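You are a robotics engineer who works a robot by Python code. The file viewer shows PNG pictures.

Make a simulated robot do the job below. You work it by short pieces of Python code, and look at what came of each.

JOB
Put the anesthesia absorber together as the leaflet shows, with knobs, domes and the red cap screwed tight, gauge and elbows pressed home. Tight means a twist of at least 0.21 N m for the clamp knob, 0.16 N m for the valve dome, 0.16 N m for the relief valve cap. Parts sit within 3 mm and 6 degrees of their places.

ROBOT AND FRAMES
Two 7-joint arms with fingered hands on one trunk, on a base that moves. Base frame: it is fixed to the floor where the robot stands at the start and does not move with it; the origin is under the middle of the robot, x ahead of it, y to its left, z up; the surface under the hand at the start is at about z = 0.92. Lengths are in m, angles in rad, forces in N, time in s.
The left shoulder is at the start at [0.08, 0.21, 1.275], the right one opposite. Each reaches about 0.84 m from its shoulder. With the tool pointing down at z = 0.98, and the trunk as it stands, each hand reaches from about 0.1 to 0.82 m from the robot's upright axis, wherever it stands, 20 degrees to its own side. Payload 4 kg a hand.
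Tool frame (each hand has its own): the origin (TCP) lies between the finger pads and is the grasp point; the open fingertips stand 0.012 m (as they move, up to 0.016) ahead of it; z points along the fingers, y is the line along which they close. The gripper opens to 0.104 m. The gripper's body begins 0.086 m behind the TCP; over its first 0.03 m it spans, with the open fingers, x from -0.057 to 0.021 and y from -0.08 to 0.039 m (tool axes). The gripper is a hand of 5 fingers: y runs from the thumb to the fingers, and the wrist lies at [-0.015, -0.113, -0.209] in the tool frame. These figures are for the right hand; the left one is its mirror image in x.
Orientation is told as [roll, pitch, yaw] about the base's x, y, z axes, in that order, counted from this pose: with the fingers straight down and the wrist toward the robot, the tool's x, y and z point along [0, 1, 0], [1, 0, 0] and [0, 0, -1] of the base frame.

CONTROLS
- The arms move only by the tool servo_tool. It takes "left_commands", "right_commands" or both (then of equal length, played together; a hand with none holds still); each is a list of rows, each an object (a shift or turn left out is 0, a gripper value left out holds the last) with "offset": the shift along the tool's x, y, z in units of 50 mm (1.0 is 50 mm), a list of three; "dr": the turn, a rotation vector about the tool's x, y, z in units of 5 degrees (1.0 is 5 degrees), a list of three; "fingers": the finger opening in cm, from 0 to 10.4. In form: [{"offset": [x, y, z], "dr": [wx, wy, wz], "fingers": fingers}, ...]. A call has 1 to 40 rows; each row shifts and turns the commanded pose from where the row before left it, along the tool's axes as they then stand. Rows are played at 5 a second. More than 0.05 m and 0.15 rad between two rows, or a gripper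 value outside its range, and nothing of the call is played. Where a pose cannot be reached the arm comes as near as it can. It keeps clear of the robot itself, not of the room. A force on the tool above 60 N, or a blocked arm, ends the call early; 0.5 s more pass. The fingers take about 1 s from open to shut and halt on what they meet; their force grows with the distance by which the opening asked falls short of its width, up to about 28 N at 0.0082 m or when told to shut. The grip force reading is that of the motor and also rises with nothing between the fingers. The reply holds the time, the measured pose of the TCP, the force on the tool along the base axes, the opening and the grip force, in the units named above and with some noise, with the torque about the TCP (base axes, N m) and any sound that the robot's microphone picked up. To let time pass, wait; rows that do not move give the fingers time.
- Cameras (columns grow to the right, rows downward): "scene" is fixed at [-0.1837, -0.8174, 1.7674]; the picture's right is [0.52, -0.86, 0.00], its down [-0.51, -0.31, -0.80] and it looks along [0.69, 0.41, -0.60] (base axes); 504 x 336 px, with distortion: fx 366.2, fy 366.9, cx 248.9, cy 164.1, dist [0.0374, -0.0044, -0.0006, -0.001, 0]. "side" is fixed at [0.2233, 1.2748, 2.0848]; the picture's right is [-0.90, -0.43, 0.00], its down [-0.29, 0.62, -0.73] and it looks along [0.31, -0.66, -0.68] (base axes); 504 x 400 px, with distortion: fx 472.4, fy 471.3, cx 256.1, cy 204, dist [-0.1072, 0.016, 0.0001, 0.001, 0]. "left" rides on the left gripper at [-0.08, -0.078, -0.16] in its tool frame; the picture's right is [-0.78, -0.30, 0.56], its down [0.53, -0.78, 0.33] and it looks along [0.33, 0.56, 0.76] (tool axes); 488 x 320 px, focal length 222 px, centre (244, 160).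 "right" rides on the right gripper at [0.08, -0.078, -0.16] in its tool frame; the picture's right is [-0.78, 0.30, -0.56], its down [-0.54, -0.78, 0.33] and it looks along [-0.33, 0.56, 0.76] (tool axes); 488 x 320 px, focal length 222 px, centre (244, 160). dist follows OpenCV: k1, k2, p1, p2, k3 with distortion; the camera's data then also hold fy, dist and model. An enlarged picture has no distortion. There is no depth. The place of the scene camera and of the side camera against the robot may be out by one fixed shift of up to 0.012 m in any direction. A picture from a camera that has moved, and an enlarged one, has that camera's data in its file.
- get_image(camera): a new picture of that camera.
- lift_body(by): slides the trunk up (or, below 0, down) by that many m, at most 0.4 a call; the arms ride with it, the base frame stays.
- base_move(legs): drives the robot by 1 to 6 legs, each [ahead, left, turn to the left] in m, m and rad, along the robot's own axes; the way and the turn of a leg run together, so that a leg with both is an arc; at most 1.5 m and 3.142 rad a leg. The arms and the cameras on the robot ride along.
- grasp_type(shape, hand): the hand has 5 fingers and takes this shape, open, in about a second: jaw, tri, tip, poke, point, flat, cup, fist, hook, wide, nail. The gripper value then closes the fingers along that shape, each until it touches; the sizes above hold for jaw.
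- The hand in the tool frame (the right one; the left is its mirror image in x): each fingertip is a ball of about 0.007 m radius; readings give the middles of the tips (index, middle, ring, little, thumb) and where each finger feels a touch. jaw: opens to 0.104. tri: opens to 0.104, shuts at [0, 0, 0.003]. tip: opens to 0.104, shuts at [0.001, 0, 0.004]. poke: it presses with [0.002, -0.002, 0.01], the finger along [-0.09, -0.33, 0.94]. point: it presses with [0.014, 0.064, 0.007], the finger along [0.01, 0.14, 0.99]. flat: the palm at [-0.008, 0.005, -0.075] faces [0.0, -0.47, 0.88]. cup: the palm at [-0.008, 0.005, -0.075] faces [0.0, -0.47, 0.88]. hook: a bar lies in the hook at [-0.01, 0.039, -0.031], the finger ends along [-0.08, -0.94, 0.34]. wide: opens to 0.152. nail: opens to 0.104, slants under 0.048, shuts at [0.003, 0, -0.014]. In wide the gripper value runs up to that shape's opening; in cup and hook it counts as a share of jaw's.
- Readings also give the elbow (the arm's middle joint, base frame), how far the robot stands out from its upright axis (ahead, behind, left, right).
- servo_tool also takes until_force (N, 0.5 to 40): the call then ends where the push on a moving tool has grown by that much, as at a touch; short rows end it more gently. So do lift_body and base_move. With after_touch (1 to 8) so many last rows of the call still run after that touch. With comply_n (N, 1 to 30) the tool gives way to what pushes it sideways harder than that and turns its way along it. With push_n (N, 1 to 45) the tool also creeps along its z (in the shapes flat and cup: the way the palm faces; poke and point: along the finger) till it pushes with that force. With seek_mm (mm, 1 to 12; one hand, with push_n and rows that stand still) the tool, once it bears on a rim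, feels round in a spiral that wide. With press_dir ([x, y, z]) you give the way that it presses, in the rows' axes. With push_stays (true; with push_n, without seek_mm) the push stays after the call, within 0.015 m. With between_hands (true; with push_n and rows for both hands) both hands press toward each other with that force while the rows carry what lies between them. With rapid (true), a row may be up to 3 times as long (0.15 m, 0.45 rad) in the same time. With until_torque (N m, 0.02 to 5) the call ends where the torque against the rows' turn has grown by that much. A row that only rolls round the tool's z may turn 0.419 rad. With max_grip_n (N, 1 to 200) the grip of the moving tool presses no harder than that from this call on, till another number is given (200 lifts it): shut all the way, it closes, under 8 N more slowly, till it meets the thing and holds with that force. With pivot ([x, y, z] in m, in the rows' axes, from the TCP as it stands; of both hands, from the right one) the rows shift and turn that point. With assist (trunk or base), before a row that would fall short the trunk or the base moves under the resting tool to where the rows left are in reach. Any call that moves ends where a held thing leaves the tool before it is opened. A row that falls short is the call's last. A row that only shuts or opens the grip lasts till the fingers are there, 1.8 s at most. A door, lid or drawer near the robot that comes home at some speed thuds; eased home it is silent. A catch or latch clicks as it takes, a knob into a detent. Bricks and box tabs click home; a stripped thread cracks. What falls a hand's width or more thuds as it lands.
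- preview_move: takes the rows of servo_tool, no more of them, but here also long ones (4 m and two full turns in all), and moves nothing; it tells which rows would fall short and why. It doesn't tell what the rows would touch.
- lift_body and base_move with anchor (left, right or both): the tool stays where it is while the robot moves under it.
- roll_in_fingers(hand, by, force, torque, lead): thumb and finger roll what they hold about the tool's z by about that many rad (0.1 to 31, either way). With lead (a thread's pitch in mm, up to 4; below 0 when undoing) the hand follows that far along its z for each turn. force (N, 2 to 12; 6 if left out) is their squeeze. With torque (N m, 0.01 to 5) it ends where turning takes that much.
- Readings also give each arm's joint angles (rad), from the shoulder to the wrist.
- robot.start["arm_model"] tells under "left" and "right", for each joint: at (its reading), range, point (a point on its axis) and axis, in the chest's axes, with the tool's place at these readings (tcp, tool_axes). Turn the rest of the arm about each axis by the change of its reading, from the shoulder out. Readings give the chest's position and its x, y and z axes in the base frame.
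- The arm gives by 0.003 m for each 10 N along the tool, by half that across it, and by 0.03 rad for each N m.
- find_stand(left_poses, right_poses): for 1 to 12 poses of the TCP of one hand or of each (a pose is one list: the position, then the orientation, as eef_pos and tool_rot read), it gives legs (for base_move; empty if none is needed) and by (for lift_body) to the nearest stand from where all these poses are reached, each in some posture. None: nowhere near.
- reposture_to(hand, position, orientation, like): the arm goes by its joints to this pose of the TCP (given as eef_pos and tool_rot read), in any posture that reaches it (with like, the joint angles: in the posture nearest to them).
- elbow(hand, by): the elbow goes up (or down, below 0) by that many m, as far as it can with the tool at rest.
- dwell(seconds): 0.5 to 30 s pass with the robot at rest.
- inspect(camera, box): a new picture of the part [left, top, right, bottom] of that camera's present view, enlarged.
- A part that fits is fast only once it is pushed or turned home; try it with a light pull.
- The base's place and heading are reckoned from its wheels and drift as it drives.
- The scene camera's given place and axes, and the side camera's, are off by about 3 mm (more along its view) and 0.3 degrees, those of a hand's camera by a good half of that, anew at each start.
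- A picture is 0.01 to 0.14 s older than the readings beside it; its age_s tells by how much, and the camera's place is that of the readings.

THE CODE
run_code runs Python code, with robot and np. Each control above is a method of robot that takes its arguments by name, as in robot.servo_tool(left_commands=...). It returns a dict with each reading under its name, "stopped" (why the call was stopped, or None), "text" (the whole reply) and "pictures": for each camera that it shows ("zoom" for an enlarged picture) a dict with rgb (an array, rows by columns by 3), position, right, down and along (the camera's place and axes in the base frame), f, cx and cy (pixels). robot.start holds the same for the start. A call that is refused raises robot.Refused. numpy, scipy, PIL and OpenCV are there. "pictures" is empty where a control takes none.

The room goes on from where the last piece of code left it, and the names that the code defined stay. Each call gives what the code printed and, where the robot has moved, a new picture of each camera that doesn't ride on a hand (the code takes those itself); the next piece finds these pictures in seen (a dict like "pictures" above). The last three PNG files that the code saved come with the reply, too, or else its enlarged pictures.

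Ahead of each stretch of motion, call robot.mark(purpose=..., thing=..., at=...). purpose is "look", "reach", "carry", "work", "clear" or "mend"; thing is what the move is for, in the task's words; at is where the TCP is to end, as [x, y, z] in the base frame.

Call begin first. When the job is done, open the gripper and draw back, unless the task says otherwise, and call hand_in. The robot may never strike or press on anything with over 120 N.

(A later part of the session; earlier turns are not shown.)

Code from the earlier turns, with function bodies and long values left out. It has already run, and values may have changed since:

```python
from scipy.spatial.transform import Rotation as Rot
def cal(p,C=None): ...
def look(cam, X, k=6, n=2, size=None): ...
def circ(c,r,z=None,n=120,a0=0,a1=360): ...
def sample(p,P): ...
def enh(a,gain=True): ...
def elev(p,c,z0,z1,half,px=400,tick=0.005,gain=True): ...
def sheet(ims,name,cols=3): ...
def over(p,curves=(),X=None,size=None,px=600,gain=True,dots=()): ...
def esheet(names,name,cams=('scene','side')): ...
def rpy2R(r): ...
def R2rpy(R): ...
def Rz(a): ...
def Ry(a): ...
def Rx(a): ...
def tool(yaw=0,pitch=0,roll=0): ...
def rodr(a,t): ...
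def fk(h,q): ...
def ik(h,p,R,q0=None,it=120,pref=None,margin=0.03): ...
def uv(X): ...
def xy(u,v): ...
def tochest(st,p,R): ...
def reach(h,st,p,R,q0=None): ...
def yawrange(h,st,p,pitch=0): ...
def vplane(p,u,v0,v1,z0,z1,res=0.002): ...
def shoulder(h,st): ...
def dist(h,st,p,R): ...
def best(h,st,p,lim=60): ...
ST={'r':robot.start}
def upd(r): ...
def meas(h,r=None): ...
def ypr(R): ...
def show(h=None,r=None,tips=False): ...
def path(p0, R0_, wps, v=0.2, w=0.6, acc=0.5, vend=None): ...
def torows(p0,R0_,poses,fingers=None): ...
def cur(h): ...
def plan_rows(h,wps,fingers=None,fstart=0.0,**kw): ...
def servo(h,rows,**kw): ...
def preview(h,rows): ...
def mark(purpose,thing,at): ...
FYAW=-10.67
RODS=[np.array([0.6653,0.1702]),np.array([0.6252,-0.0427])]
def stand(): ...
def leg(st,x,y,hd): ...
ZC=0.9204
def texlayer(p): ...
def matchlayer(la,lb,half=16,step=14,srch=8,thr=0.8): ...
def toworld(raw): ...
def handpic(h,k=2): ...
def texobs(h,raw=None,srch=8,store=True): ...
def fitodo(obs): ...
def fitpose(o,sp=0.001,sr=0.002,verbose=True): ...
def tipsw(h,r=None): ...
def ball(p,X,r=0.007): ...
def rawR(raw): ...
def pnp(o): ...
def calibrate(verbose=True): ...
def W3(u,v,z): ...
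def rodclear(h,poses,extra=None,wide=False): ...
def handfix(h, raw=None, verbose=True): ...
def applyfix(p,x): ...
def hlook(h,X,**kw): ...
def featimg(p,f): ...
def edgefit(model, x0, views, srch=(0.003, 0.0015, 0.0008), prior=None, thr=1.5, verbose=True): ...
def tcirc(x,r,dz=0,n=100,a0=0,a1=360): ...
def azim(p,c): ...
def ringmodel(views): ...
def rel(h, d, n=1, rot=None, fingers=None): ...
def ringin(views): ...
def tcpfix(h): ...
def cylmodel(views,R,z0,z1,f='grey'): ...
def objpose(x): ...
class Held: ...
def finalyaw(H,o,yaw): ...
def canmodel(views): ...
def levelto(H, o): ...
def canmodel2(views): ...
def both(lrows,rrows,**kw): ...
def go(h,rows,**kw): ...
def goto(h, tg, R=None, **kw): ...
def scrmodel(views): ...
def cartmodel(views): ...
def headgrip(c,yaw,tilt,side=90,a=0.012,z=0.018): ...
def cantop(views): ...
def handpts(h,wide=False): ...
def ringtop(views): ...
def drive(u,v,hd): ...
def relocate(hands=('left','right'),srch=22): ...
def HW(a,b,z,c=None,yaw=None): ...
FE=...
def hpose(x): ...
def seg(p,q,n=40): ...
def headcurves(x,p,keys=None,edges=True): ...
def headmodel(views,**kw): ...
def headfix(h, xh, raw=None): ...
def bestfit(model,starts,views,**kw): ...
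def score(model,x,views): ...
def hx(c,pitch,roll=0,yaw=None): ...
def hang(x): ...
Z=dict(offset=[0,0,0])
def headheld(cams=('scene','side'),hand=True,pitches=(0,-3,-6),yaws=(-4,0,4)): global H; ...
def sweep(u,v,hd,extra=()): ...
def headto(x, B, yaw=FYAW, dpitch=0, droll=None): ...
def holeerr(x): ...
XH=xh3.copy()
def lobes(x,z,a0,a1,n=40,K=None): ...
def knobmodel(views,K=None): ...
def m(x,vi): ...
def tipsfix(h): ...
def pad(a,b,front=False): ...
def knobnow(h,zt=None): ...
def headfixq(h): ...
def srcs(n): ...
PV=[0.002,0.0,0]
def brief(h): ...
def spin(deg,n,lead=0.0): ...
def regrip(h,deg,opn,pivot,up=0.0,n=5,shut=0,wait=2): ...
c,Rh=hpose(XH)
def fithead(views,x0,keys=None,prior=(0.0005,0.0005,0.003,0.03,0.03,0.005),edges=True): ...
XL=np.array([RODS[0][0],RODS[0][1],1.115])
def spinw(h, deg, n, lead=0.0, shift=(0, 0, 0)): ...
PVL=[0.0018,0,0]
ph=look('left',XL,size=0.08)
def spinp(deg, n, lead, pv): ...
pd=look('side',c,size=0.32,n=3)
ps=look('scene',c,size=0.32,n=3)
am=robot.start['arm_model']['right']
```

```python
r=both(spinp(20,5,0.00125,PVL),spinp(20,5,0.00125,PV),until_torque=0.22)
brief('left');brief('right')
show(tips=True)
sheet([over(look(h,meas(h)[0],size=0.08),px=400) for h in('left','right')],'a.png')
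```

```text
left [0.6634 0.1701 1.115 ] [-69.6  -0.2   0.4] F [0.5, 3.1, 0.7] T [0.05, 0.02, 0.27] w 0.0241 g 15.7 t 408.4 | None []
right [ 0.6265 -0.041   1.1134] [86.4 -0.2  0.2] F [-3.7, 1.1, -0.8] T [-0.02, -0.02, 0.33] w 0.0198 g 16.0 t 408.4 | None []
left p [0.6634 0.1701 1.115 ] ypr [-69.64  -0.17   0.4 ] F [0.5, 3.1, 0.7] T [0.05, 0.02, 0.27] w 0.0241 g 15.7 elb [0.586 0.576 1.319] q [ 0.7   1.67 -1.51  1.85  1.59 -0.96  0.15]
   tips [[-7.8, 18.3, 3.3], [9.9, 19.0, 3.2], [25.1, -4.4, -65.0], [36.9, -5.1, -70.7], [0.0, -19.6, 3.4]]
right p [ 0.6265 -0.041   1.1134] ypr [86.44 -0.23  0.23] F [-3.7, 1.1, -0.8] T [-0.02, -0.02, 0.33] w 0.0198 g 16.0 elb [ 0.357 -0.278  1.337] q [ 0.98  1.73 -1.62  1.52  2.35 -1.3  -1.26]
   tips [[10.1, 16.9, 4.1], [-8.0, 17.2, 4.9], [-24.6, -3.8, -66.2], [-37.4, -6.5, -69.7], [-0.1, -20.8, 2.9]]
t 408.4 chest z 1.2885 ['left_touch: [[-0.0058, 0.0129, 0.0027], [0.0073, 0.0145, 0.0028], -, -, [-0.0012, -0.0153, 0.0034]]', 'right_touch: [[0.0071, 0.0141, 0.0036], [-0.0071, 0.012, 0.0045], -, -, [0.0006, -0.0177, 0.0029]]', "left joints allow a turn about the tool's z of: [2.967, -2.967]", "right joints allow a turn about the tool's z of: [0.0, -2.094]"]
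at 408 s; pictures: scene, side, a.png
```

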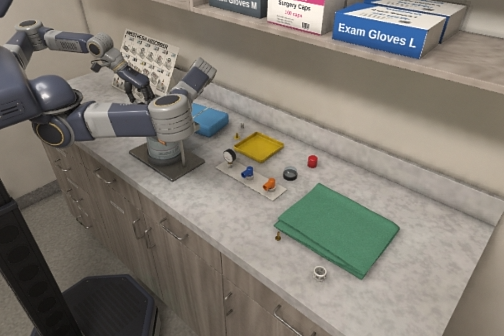

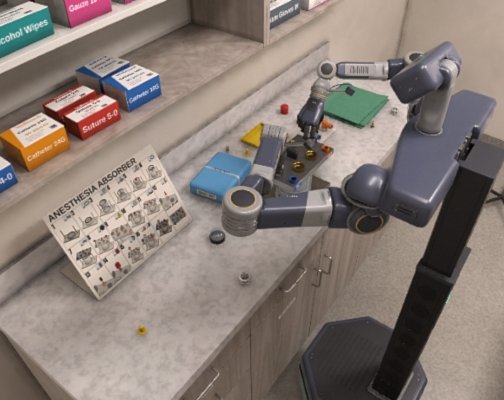

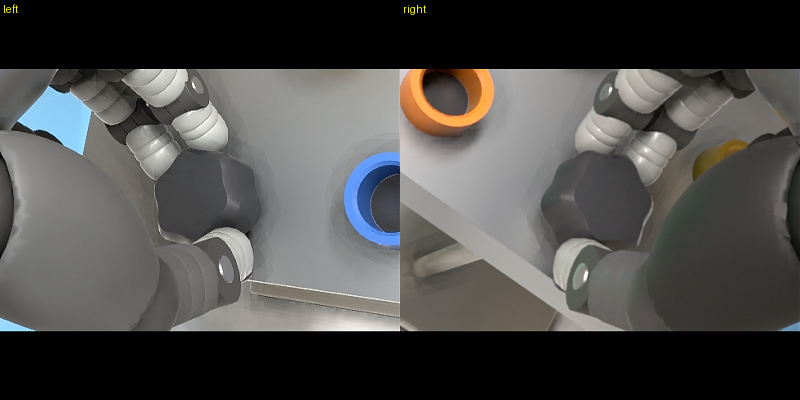

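```python
r=servo('left',[Z]+spinp(7,4,0.0,PVL),max_grip_n=22,until_torque=0.13)
brief('left');brief('right')
T=[]
for i in range(2):
    r=upd(robot.dwell(seconds=0.5));T.append([r['left_wrist_torque'][2],r['right_wrist_torque'][2]])
print(T)
show(tips=True)
sheet([over(look(h,meas(h)[0],size=0.08),px=400) for h in('left','right')],'a.png')
```

```text
left [0.6637 0.1706 1.115 ] [-76.4   0.2   0.4] F [1.4, 3.8, 0.8] T [-0.01, -0.04, 0.29] w 0.0224 g 21.7 t 409.7 | None []
right [ 0.6267 -0.041   1.1133] [86.4 -0.2  0.3] F [-3.7, 0.2, -0.2] T [0.03, 0.0, 0.31] w 0.0198 g 15.6 t 409.7 | None []
[[0.31, 0.33], [0.32, 0.3]]
left p [0.6637 0.1706 1.115 ] ypr [-76.4    0.23   0.29] F [2.0, 3.6, -0.9] T [-0.01, -0.04, 0.32] w 0.0224 g 22.3 elb [0.586 0.578 1.309] q [ 0.69  1.65 -1.49  1.8   1.69 -0.99 -0.04]
   tips [[-8.6, 18.3, 2.9], [8.5, 18.5, 2.9], [25.1, -4.4, -65.0], [36.9, -5.1, -70.7], [-0.3, -19.0, 2.9]]
right p [ 0.6267 -0.0409  1.1133] ypr [86.44 -0.23  0.34] F [-4.7, -0.3, -0.6] T [0.05, -0.01, 0.3] w 0.0198 g 15.8 elb [ 0.358 -0.276  1.338] q [ 0.98  1.73 -1.61  1.52  2.35 -1.3  -1.25]
   tips [[10.1, 16.9, 4.1], [-8.0, 16.5, 4.8], [-24.6, -3.8, -66.2], [-37.4, -6.5, -69.7], [0.1, -21.7, 2.8]]
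t 410.7 chest z 1.2878 ['left_mean force: [2.44, 3.08, 0.1]', 'left_touch: [[-0.0072, 0.0141, 0.004], [0.0071, 0.0161, 0.0037], -, -, [0.0001, -0.0141, 0.0033]]', 'right_mean force: [-4.5, -0.77, -0.46]', 'right_touch: [[0.0069, 0.0133, 0.0042], [-0.0064, 0.0126, 0.0041], -, -, [0.0011, -0.0168, 0.0031]]']
at 411 s; pictures: scene, side, a.png
```

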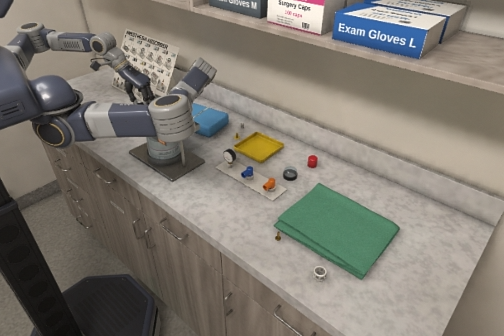

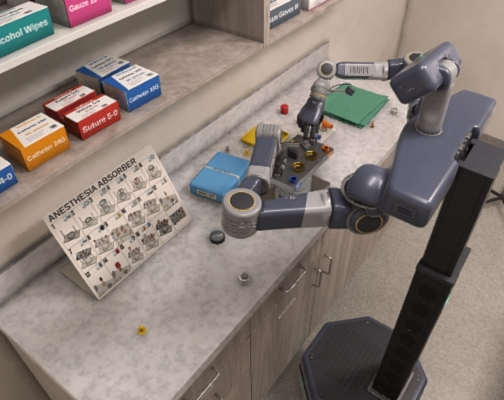

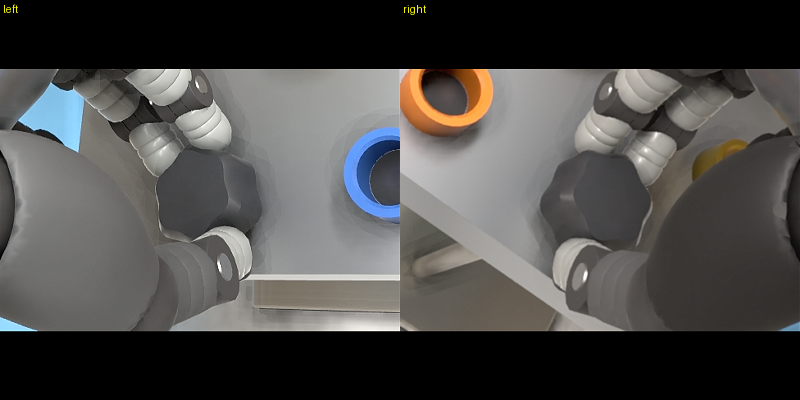

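```python
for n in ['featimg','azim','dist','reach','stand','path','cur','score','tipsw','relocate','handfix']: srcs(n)
D1=np.array([0.816,0.771,ZC]);D2=np.array([0.9096,-0.095,ZC])
ims=[];VD={}
for nm,D in(('d1',D1),('d2',D2)):
    VD[nm]=[look(cam,D+[0,0,0.012],size=0.06,n=4) for cam in('scene','side')]
    ims+=[elev(p,D,ZC-0.015,ZC+0.04,0.025,px=400) for p in VD[nm]]
sheet(ims,'a.png',cols=4)
```

```text
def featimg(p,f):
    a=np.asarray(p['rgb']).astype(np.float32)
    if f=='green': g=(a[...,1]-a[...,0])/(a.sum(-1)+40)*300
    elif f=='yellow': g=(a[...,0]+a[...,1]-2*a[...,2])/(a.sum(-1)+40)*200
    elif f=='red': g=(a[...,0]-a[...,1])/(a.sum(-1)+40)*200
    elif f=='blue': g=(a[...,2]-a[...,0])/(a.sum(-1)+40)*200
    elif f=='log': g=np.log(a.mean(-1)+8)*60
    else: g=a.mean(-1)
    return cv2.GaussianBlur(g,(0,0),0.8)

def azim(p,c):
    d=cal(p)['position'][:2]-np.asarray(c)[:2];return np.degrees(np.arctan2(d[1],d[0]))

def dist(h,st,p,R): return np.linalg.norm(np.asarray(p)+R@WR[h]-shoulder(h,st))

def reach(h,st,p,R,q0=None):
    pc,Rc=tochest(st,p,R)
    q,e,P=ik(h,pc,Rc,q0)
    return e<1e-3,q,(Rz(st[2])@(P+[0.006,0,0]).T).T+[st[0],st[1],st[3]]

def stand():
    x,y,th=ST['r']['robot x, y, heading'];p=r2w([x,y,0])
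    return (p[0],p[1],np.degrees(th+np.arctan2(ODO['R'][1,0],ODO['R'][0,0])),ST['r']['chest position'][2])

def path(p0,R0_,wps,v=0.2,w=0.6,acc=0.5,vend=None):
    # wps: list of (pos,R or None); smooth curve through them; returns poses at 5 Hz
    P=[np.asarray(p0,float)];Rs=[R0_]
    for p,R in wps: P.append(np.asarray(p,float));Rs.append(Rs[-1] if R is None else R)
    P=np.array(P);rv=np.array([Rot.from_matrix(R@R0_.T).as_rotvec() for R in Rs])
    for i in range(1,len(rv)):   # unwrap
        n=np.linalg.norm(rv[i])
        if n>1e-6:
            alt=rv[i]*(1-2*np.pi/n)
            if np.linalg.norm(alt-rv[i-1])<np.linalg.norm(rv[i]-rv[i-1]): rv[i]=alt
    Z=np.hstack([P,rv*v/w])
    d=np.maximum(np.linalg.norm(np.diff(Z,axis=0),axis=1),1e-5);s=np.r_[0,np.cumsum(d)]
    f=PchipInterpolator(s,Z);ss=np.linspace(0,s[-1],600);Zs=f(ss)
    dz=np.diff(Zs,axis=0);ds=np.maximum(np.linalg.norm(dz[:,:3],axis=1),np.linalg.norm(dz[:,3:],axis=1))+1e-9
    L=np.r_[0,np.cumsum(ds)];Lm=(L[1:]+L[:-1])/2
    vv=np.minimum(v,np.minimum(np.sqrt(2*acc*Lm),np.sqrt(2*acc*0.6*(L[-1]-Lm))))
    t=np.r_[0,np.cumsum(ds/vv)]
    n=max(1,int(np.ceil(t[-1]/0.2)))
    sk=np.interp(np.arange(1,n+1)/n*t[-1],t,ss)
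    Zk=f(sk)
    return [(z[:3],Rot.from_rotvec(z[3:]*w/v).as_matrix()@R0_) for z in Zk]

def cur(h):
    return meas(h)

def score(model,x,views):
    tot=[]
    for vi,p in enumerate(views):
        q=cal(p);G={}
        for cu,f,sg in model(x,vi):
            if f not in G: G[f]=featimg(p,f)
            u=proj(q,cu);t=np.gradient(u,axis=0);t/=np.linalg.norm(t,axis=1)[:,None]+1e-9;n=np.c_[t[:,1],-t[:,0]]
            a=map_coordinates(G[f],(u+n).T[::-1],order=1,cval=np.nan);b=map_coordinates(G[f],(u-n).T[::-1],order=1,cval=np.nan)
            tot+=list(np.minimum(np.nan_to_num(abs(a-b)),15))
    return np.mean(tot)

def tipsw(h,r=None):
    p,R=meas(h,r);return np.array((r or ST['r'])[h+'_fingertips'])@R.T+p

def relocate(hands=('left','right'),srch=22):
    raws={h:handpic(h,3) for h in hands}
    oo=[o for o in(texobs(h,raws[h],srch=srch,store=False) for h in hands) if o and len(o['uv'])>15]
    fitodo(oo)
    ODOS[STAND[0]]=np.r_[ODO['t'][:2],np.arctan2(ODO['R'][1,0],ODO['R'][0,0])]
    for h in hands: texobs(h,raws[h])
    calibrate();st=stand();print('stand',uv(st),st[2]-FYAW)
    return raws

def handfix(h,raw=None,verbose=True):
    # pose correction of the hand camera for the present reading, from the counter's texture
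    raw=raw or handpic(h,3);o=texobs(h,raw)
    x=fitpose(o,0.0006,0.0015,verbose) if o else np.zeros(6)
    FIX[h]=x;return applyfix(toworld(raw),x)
at 411 s; pictures: a.png
```

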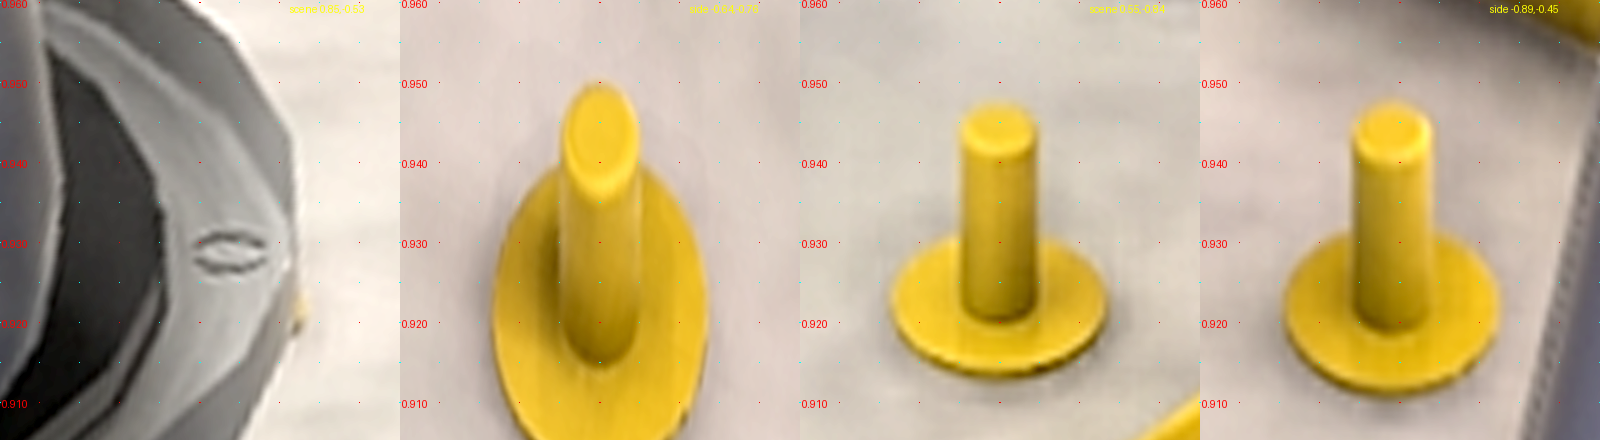

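```python
def revmodel(views,far=(),near=(),sides=(),f='log',gap=None):
    # body of revolution at x[:3] (optional tilt x[3:5]); far/near: (R,z) arcs; sides: (R,z0,z1)
    def m(x,vi):
        Rm=Rot.from_rotvec([x[3],x[4],0]).as_matrix() if len(x)>3 else np.eye(3);o=np.asarray(x[:3]);out=[]
        d=Rm.T@(cal(views[vi])['position']-o);a=np.degrees(np.arctan2(d[1],d[0]))
        for it in far:
            R_,z=it[:2]
            if len(it)>2:
                out+=[(circ([0,0,z],R_,n=14,a0=a+92,a1=a+180-it[2])@Rm.T+o,f,0),(circ([0,0,z],R_,n=14,a0=a+180+it[2],a1=a+268)@Rm.T+o,f,0)]
            else: out.append((circ([0,0,z],R_,n=26,a0=a+95,a1=a+265)@Rm.T+o,f,0))
        for R_,z in near: out.append((circ([0,0,z],R_,n=26,a0=a-85,a1=a+85)@Rm.T+o,f,0))
        for R_,z0,z1 in sides:
            b=np.arccos(R_/np.hypot(d[0],d[1]))
            for s in(-1,1):
                an=np.radians(a)+s*b
                out.append((np.c_[np.full(14,R_*np.cos(an)),np.full(14,R_*np.sin(an)),np.linspace(z0,z1,14)]@Rm.T+o,f,0))
        return out
    return m
def discmodel(views): return revmodel(views,far=[(0.0135,0.0025,30),(0.005,0.0238)],near=[(0.0135,0.0003)],sides=[(0.005,0.016,0.023)],f='yellow')
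D1=edgefit(discmodel(VD['d1'][1:]),D1,VD['d1'][1:],prior=[0.003,0.003,0.00005],thr=0.6)
D2=edgefit(discmodel(VD['d2']),D2,VD['d2'],prior=[0.003,0.003,0.0005],thr=0.6)
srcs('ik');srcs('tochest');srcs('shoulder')
def simpath(h,poses):
    q=np.array(ST['r'][h+'_joint angles']);st=stand();out=[]
    for p,R in poses:
        ok,q,P=reach(h,st,p,R,q);out.append((ok,q.copy(),P))
    return out
pl_,Rl_=meas('left');pr_,Rr_=meas('right')
RD1=tool(FYAW+55);RD2=tool(FYAW-5)
wl=[(pl_+[0,0,0.035],Rl_),(np.array([0.72,0.40,1.14]),tool(-20)),(np.r_[D1[:2],ZC+0.05],RD1)]
wr=[(pr_+[0,0,0.035],Rr_),(np.array([0.80,-0.09,1.13]),tool(20)),(np.r_[D2[:2],ZC+0.05],RD2)]
for h,w in(('left',wl),('right',wr)):
    rows,poses=plan_rows(h,w+[(w[-1][0]-[0,0,0.027],None)],v=0.25,w=0.7)
    print(h,len(rows),preview(h,rows))
    for (ok,q,P),(p,R) in list(zip(simpath(h,poses),poses))[::3]+[ (simpath(h,poses)[-1],poses[-1])]: print(ok,np.round(p,3),'elb',np.round(P[3],3),'wr',np.round(P[5],3),np.round(q,2))
```

```text
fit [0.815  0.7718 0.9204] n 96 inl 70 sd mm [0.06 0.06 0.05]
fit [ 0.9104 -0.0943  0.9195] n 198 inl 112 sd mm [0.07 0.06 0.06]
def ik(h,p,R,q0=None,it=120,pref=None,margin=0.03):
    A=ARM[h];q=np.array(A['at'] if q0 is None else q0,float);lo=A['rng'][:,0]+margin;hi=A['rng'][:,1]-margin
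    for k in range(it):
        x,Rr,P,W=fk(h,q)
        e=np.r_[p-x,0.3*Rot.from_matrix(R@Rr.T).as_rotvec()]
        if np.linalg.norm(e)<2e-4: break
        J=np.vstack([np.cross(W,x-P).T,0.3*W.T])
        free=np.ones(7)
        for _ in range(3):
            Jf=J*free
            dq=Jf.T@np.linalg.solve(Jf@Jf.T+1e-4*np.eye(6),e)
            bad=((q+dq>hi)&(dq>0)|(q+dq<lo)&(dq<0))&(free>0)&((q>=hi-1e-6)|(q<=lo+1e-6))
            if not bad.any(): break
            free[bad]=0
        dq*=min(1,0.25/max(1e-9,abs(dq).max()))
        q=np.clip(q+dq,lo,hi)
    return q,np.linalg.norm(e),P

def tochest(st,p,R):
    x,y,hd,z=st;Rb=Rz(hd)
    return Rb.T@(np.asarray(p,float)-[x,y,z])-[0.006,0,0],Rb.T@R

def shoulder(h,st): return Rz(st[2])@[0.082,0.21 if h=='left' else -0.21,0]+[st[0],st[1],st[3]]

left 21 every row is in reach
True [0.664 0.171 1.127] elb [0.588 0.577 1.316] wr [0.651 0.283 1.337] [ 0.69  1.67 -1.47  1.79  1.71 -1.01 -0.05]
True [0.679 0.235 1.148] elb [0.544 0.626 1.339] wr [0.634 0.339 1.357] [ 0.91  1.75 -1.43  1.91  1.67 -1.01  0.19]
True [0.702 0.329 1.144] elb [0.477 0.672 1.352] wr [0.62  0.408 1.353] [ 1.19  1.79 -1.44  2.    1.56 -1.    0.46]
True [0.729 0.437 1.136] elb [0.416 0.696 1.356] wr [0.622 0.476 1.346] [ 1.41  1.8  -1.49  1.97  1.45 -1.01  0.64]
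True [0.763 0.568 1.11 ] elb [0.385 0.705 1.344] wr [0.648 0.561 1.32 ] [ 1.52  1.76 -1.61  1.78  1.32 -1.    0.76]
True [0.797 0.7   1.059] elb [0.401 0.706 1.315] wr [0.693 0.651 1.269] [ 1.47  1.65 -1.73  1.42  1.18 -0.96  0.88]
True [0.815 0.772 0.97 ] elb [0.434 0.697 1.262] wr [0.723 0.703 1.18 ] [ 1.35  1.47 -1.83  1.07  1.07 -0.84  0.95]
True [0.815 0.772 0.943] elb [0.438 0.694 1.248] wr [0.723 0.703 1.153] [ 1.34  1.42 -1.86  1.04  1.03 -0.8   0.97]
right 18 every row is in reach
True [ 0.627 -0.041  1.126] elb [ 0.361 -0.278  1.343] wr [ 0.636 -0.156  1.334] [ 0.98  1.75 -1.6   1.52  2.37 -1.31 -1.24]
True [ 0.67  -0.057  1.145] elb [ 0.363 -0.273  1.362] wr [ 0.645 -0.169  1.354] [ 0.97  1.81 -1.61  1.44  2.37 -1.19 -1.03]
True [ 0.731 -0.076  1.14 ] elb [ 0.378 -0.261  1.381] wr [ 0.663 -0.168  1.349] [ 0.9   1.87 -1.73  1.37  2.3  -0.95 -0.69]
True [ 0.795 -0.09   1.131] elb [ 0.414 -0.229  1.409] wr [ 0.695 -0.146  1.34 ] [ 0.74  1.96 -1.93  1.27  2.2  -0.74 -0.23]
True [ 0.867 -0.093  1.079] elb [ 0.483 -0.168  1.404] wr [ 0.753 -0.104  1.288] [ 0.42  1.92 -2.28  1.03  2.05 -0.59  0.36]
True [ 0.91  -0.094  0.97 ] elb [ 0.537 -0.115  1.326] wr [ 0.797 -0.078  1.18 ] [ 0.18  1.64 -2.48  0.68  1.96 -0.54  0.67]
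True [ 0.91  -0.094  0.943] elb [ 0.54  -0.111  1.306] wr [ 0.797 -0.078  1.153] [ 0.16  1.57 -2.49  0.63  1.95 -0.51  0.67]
at 411 s; pictures: scene, side
```

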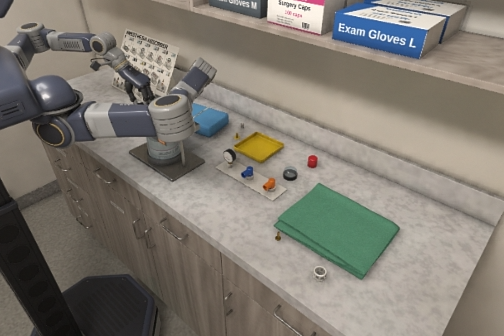

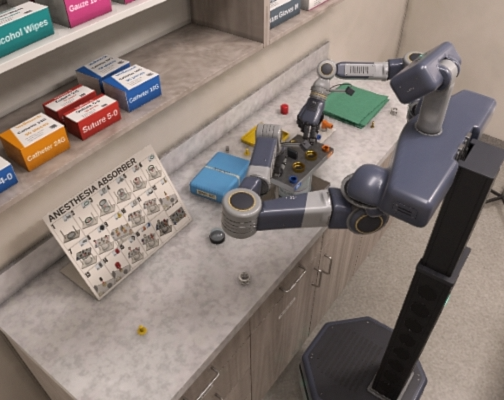

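```python
OPEN=lambda f:dict(offset=[0,0,0],fingers=f)
def setf(rows,f,frac):
    rows=[dict(r) for r in rows];rows[min(len(rows)-1,int(frac*len(rows)))]['fingers']=f;return rows
YS=np.array([0,0.002,0])
wl[-1]=(np.r_[D1[:2],ZC+0.047]-RD1@YS,RD1);wr[-1]=(np.r_[D2[:2],ZC+0.047]-RD2@YS,RD2)
lr=[OPEN(4.4)]+setf(plan_rows('left',wl,v=0.25,w=0.7)[0],2.6,0.4)
rr=[OPEN(4.4)]+setf(plan_rows('right',wr,v=0.25,w=0.7)[0],2.6,0.4)
mark('reach','yellow discs',wr[-1][0])
r=both(lr+[Z],rr,max_grip_n=7)
show(tips=True)
ims=[]
for nm,D,h in(('d1',D1,'left'),('d2',D2,'right')):
    VD[nm]=[look(cam,D+[0,0,0.03],size=0.11,n=2) for cam in('scene','side')]
    ims+=[elev(p,D,ZC-0.015,ZC+0.07,0.04,px=400) for p in VD[nm]]
    p=handfix(h)
    ims.append(over(p,[c for c,f,s in discmodel([p])(D,0)]+[ball(p,t) for t in tipsfix(h)[[0,1,4]]],X=D+[0,0,0.03],size=0.1,px=425))
sheet(ims,'a.png',cols=3)
```

```text
left p [0.8221 0.7669 0.9652] ypr [43.24  0.11 -0.06] F [0.9, -0.7, -0.6] T [0.01, -0.02, 0.01] w 0.0258 g 0.1 elb [0.431 0.695 1.24 ] q [ 1.35  1.4  -1.73  1.06  0.99 -0.88  0.9 ]
   tips [[-9.5, 19.4, 3.9], [8.9, 20.2, 3.5], [25.8, -7.2, -56.3], [36.7, -8.0, -61.8], [-0.3, -20.7, 2.8]]
right p [ 0.9111 -0.0953  0.9707] ypr [-15.89  -0.06  -0.06] F [-0.2, -0.1, -0.5] T [0.03, 0.02, -0.04] w 0.0279 g 0.3 elb [ 0.515 -0.148  1.278] q [ 0.28  1.5  -1.98  0.68  1.43 -0.71  0.71]
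   tips [[9.4, 20.3, 3.8], [-9.4, 19.3, 4.9], [-24.8, -7.0, -55.3], [-35.6, -8.3, -61.9], [-0.4, -21.0, 3.2]]
t 417.6 chest z 1.2904 ["left joints allow a turn about the tool's z of: [1.396, -1.222]", "right joints allow a turn about the tool's z of: [0.873, -0.873]"]
left n 411 map-minus-seen mm [0.35 1.43] mad [0.17 0.2 ] at [0.98 0.85]
left cam shift mm [0.34 1.04 0.23] rot mrad [0.7  0.73 0.17] res 0.17
right n 13 map-minus-seen mm [0.24 1.07] mad [0.26 0.19] at [ 0.87 -0.06]
right cam shift mm [ 0.26  0.49 -1.27] rot mrad [ 1.03 -0.42  0.21] res 0.17
at 418 s; pictures: scene, side, a.png
```

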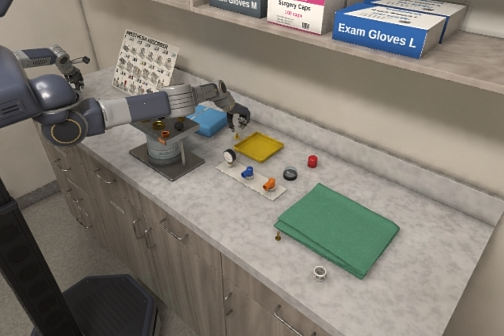

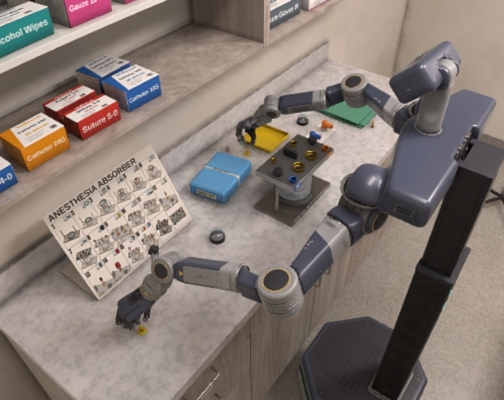

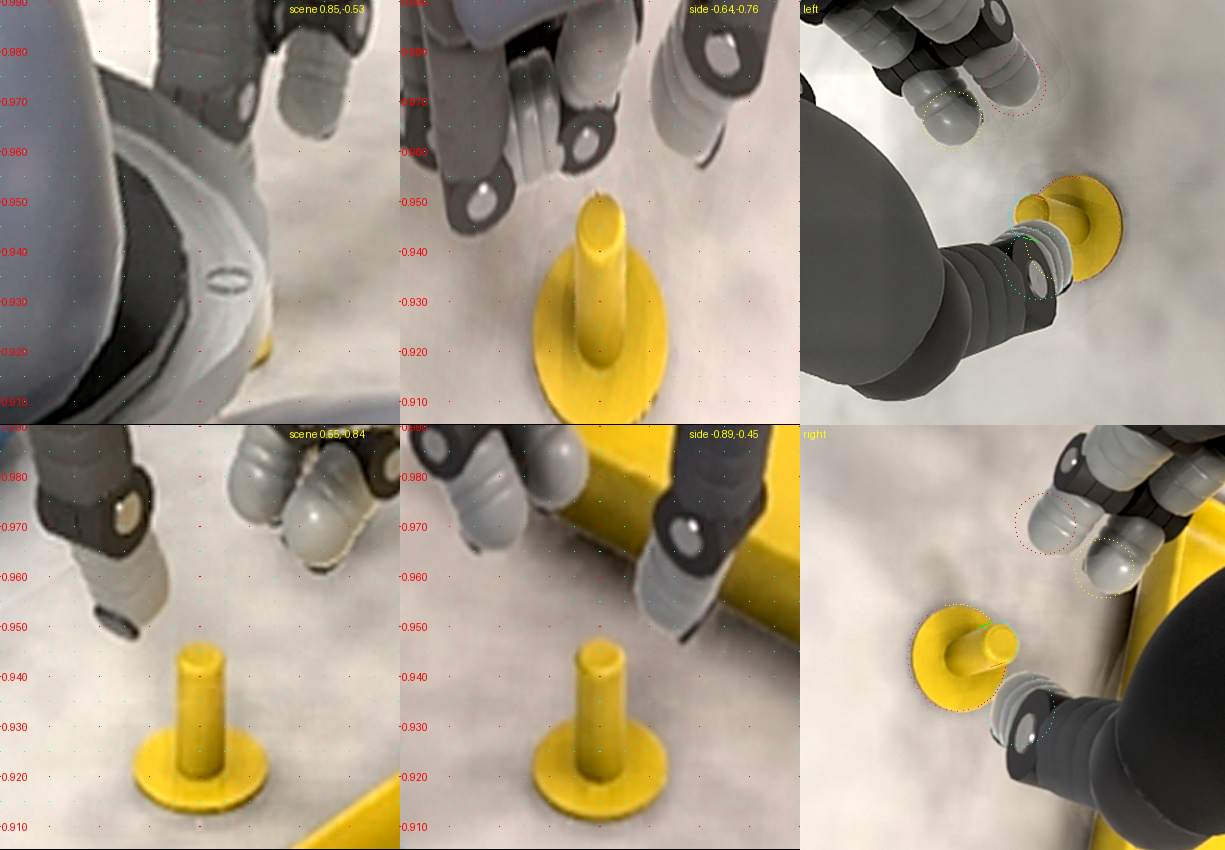

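```python
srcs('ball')
ims=[]
for nm,D,h in(('d1',D1,'left'),('d2',D2,'right')):
    print(h,tcpfix(h)[0],D)
    for p in VD[nm]:
        ims.append(over(p,[ball(p,t) for t in tipsfix(h)[[0,1,4]]]+[c for c,f,s in discmodel([p])(D,0)],X=D+[0,0,0.035],size=0.08,px=600))
sheet(ims[1:],'a.png',cols=3)
```

```text
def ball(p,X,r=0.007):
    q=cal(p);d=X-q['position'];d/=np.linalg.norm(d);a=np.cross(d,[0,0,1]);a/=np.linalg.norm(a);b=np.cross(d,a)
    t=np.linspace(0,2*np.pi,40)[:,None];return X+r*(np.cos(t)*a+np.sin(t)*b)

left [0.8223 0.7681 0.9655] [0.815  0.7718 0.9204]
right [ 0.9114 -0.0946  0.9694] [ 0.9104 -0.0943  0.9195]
at 418 s; pictures: a.png
```

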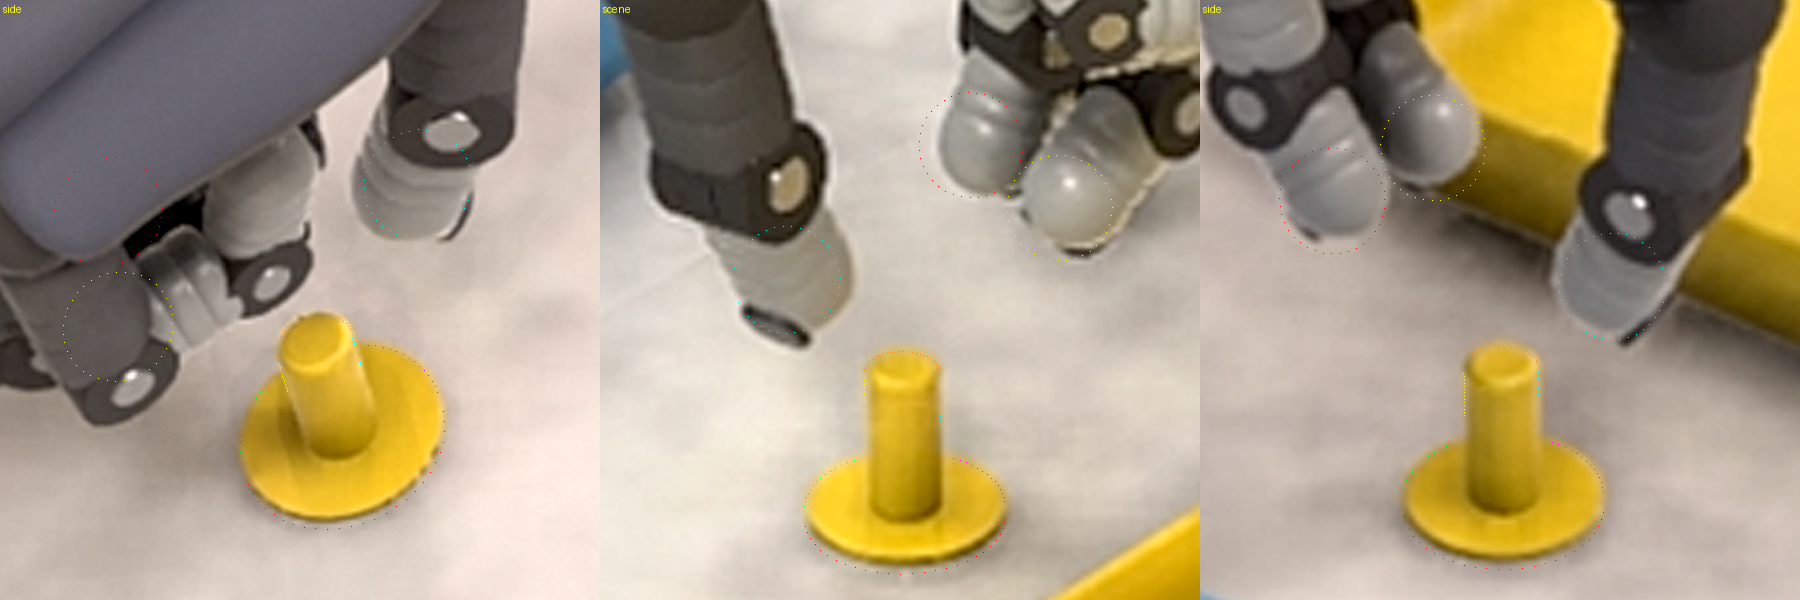

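```python
def down2(h,tg,off=(0,0,0),R=None,v=0.06,acc=0.25,mid=0.55):
    # sideways first, then straight down to world target tg; off = actual minus tcpfix
    p0,R_=meas(h);pt,Rt=tcpfix(h);d=np.asarray(tg)-(pt+np.asarray(off))
    R1=R_ if R is None else R@Rt.T@R_
    return plan_rows(h,[(p0+d*[1,1,1-mid],R1),(p0+d,R1)],v=v,acc=acc)[0]
tl=np.r_[D1[:2],ZC+0.0238]-RD1@YS;tr=np.r_[D2[:2],ZC+0.0238]-RD2@YS
lr=down2('left',tl,(0,0,0),R=RD1);rr=down2('right',tr,(0.0011,-0.0011,0.0005))
mark('reach','yellow discs',tr)
r=both(lr+[Z],rr+[Z])
show()
ims=[]
for nm,D,h in(('d1',D1,'left'),('d2',D2,'right')):
    VD[nm]=[look(cam,D+[0,0,0.02],size=0.09,n=2) for cam in('scene','side')]
    ims+=[elev(p,D,ZC-0.015,ZC+0.06,0.035,px=400) for p in VD[nm]]
    p=handfix(h);print(tcpfix(h)[0])
    ims.append(over(p,[c for c,f,s in discmodel([p])(D,0)]+[ball(p,t) for t in tipsfix(h)[[0,1,4]]],X=D+[0,0,0.02],size=0.08,px=428))
sheet(ims,'a.png',cols=3);print(tl,tr)
```

```text
left p [0.8126 0.7688 0.9449] ypr [44.38  0.11  0.  ] F [0.4, -0.5, -0.8] T [0.0, -0.01, 0.0] w 0.0258 g 0.0 elb [0.427 0.697 1.229] q [ 1.37  1.36 -1.74  1.07  0.94 -0.86  0.94]
right p [ 0.9059 -0.0933  0.9429] ypr [-15.89  -0.06  -0.06] F [-0.1, -0.7, 0.3] T [0.03, 0.02, -0.02] w 0.0279 g 0.0 elb [ 0.518 -0.144  1.264] q [ 0.28  1.45 -1.99  0.66  1.39 -0.67  0.74]
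t 418.8 chest z 1.2904 ["left joints allow a turn about the tool's z of: [1.396, -1.396]", "right joints allow a turn about the tool's z of: [0.698, -0.698]"]
left n 381 map-minus-seen mm [0.71 1.92] mad [0.19 0.25] at [0.96 0.85]
left cam shift mm [ 0.52  1.16 -0.02] rot mrad [ 1.38 -0.27  0.75] res 0.18
[0.8131 0.7702 0.945 ]
right n 6 map-minus-seen mm [1.14 0.09] mad [0.51 0.39] at [ 0.89 -0.05]
right cam shift mm [0.68 0.24 0.54] rot mrad [ 0.33 -1.47 -0.44] res 0.44
[ 0.9068 -0.093   0.9435]
[0.8136 0.7704 0.9442] [ 0.9085 -0.0938  0.9442]
at 419 s; pictures: scene, side, a.png
```

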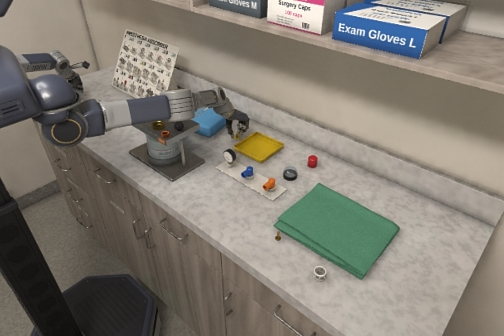

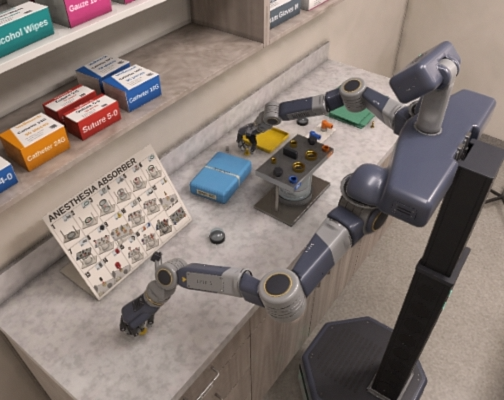

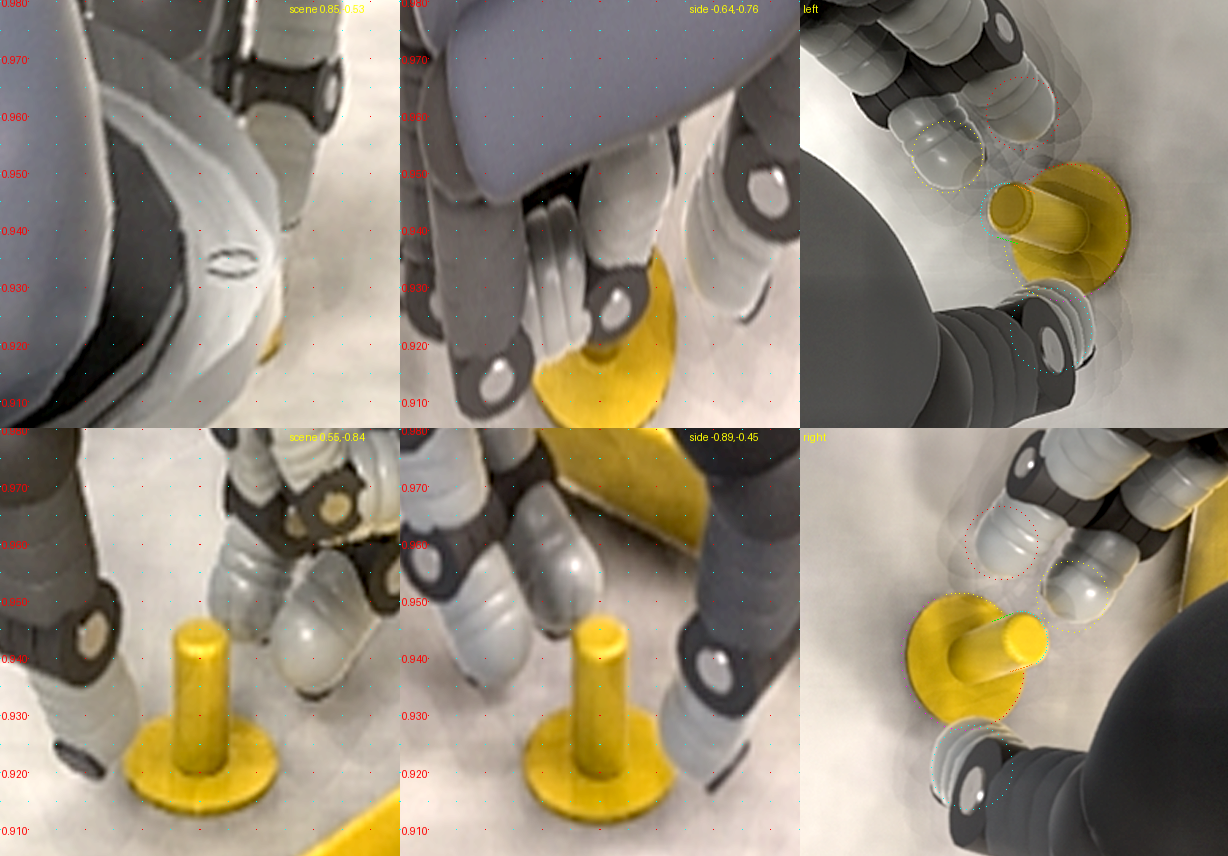

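```python
r=both([OPEN(0)]+[Z]*3,[OPEN(0)]+[Z]*3,max_grip_n=7)
show(tips=True)
ims=[]
for nm,D,h in(('d1',D1,'left'),('d2',D2,'right')):
    VD[nm]=[look(cam,D+[0,0,0.02],size=0.09,n=2) for cam in('scene','side')]
    ims+=[elev(p,D,ZC-0.015,ZC+0.06,0.035,px=400) for p in VD[nm]]
    p=hlook(h,D+[0,0,0.02],size=0.08)
    ims.append(over(p,[c for c,f,s in discmodel([p])(D,0)]+[ball(p,t) for t in tipsfix(h)[[0,1,4]]],X=D+[0,0,0.02],size=0.08,px=428))
sheet(ims,'a.png',cols=3)
```

```text
left p [0.8126 0.7689 0.9449] ypr [44.38  0.11  0.  ] F [-0.1, 0.1, 0.5] T [0.01, 0.03, 0.0] w 0.0018 g 6.7 elb [0.427 0.697 1.229] q [ 1.37  1.36 -1.74  1.07  0.94 -0.86  0.94]
   tips [[-9.2, 4.0, 3.1], [8.1, 7.3, 4.0], [25.0, -6.1, -63.9], [36.2, -6.5, -69.4], [0.6, -9.0, 2.2]]
right p [ 0.906  -0.0933  0.9432] ypr [-15.89  -0.06  -0.06] F [-1.5, 0.3, -0.4] T [0.02, -0.01, 0.0] w 0.0027 g 7.2 elb [ 0.518 -0.144  1.264] q [ 0.28  1.45 -1.99  0.66  1.39 -0.67  0.74]
   tips [[8.8, 6.8, 3.8], [-8.9, 3.0, 3.5], [-25.2, -6.0, -62.6], [-35.9, -6.3, -69.1], [0.1, -9.9, 2.2]]
t 421.3 chest z 1.2904 ['left_mean force: [0.15, -0.14, -0.04]', 'left_touch: [[-0.0034, 0.003, 0.0041], [0.0052, 0.0039, 0.0041], -, -, [0.0003, -0.0035, 0.0027]]', 'right_mean force: [-0.03, -0.12, 0.18]', 'right_touch: [[0.0047, 0.0031, 0.004], [-0.0042, 0.0018, 0.0031], -, -, [0.0012, -0.0039, 0.0016]]', "left joints allow a turn about the tool's z of: [1.396, -1.396]", "right joints allow a turn about the tool's z of: [0.698, -0.698]"]
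at 421 s; pictures: scene, side, a.png
```

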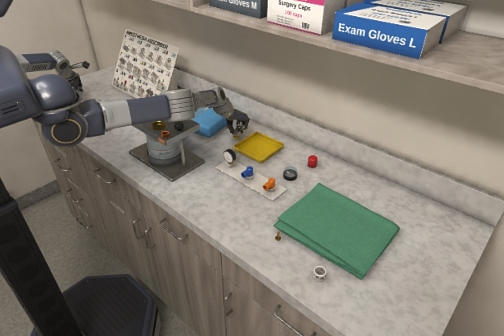

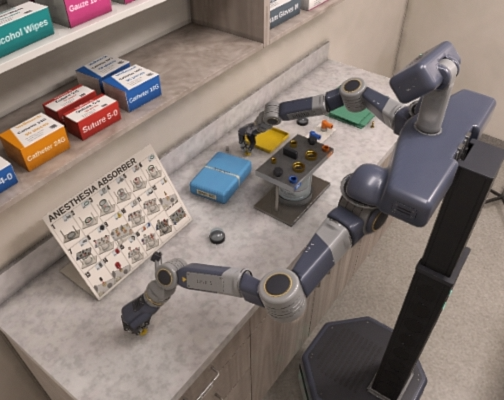

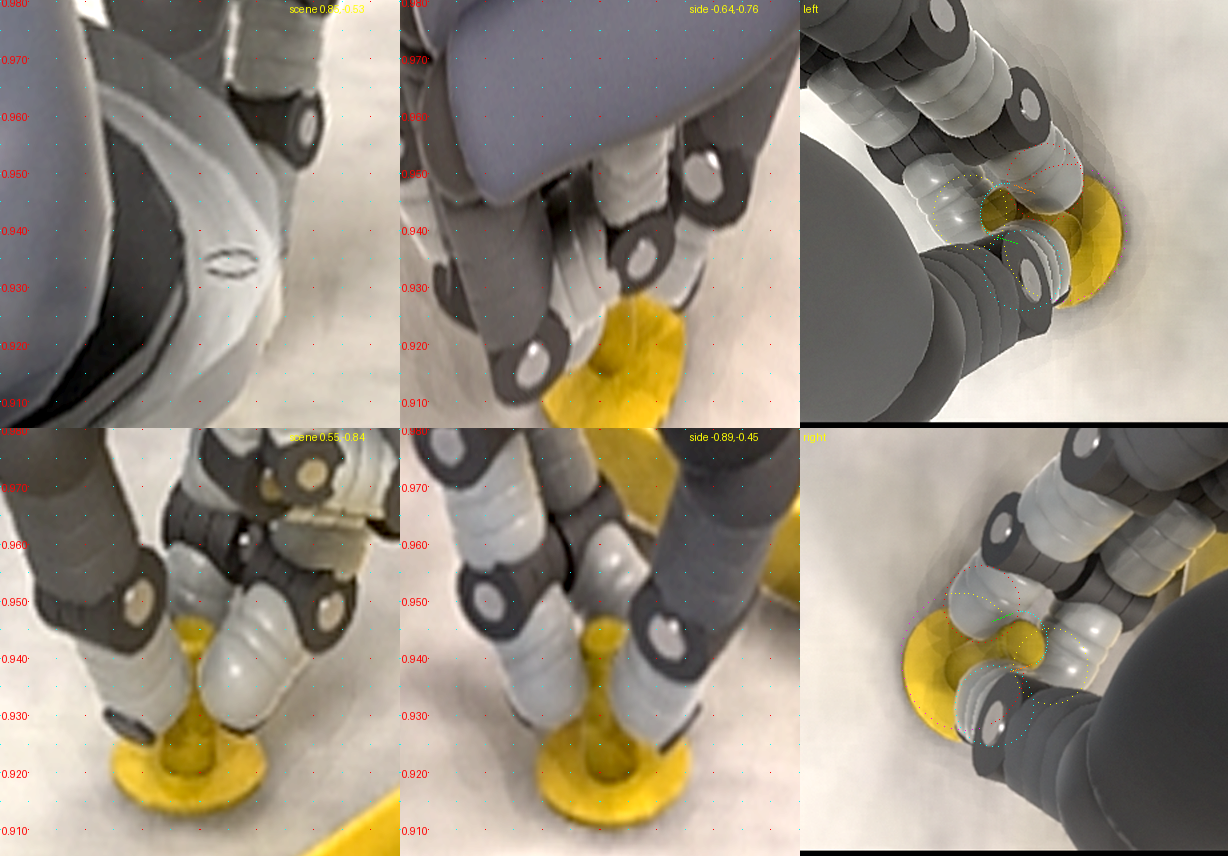

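```python
c,Rh=hpose(XH)
HV=[look(cam,c,size=0.32,n=4) for cam in('scene','side')]
XH2=fithead(HV,XH,['vL','vR','rel','in','out','g'],prior=(0.002,0.002,0.002,0.02,0.02,0.01))
XH=XH2;c,Rh=hpose(XH)
def feat(k,z=0): return hpose(XH)[0]+hpose(XH)[1]@[FE[k][0],FE[k][1],z]
for k in FE: print(k,feat(k))
sheet([over(p,[cu for cu,f,s in headcurves(XH,p)],X=c,size=0.3,px=800) for p in HV],'a.png')
```

```text
fit [ 0.6453  0.0636  1.0928  0.0007  0.0076 -0.189 ] n 599 inl 348 sd mm [0.04 0.05 0.04 0.36 0.52 0.4 ]
vL [0.6166 0.1098 1.093 ]
vR [0.6016 0.0313 1.0931]
in [0.6091 0.1766 1.0931]
out [ 0.5699 -0.0281  1.0933]
g [0.7054 0.1132 1.0924]
rel [ 0.6812 -0.0043  1.0925]
hL [0.6652 0.17   1.0927]
hR [ 0.6245 -0.0426  1.0929]
at 421 s; pictures: a.png
```

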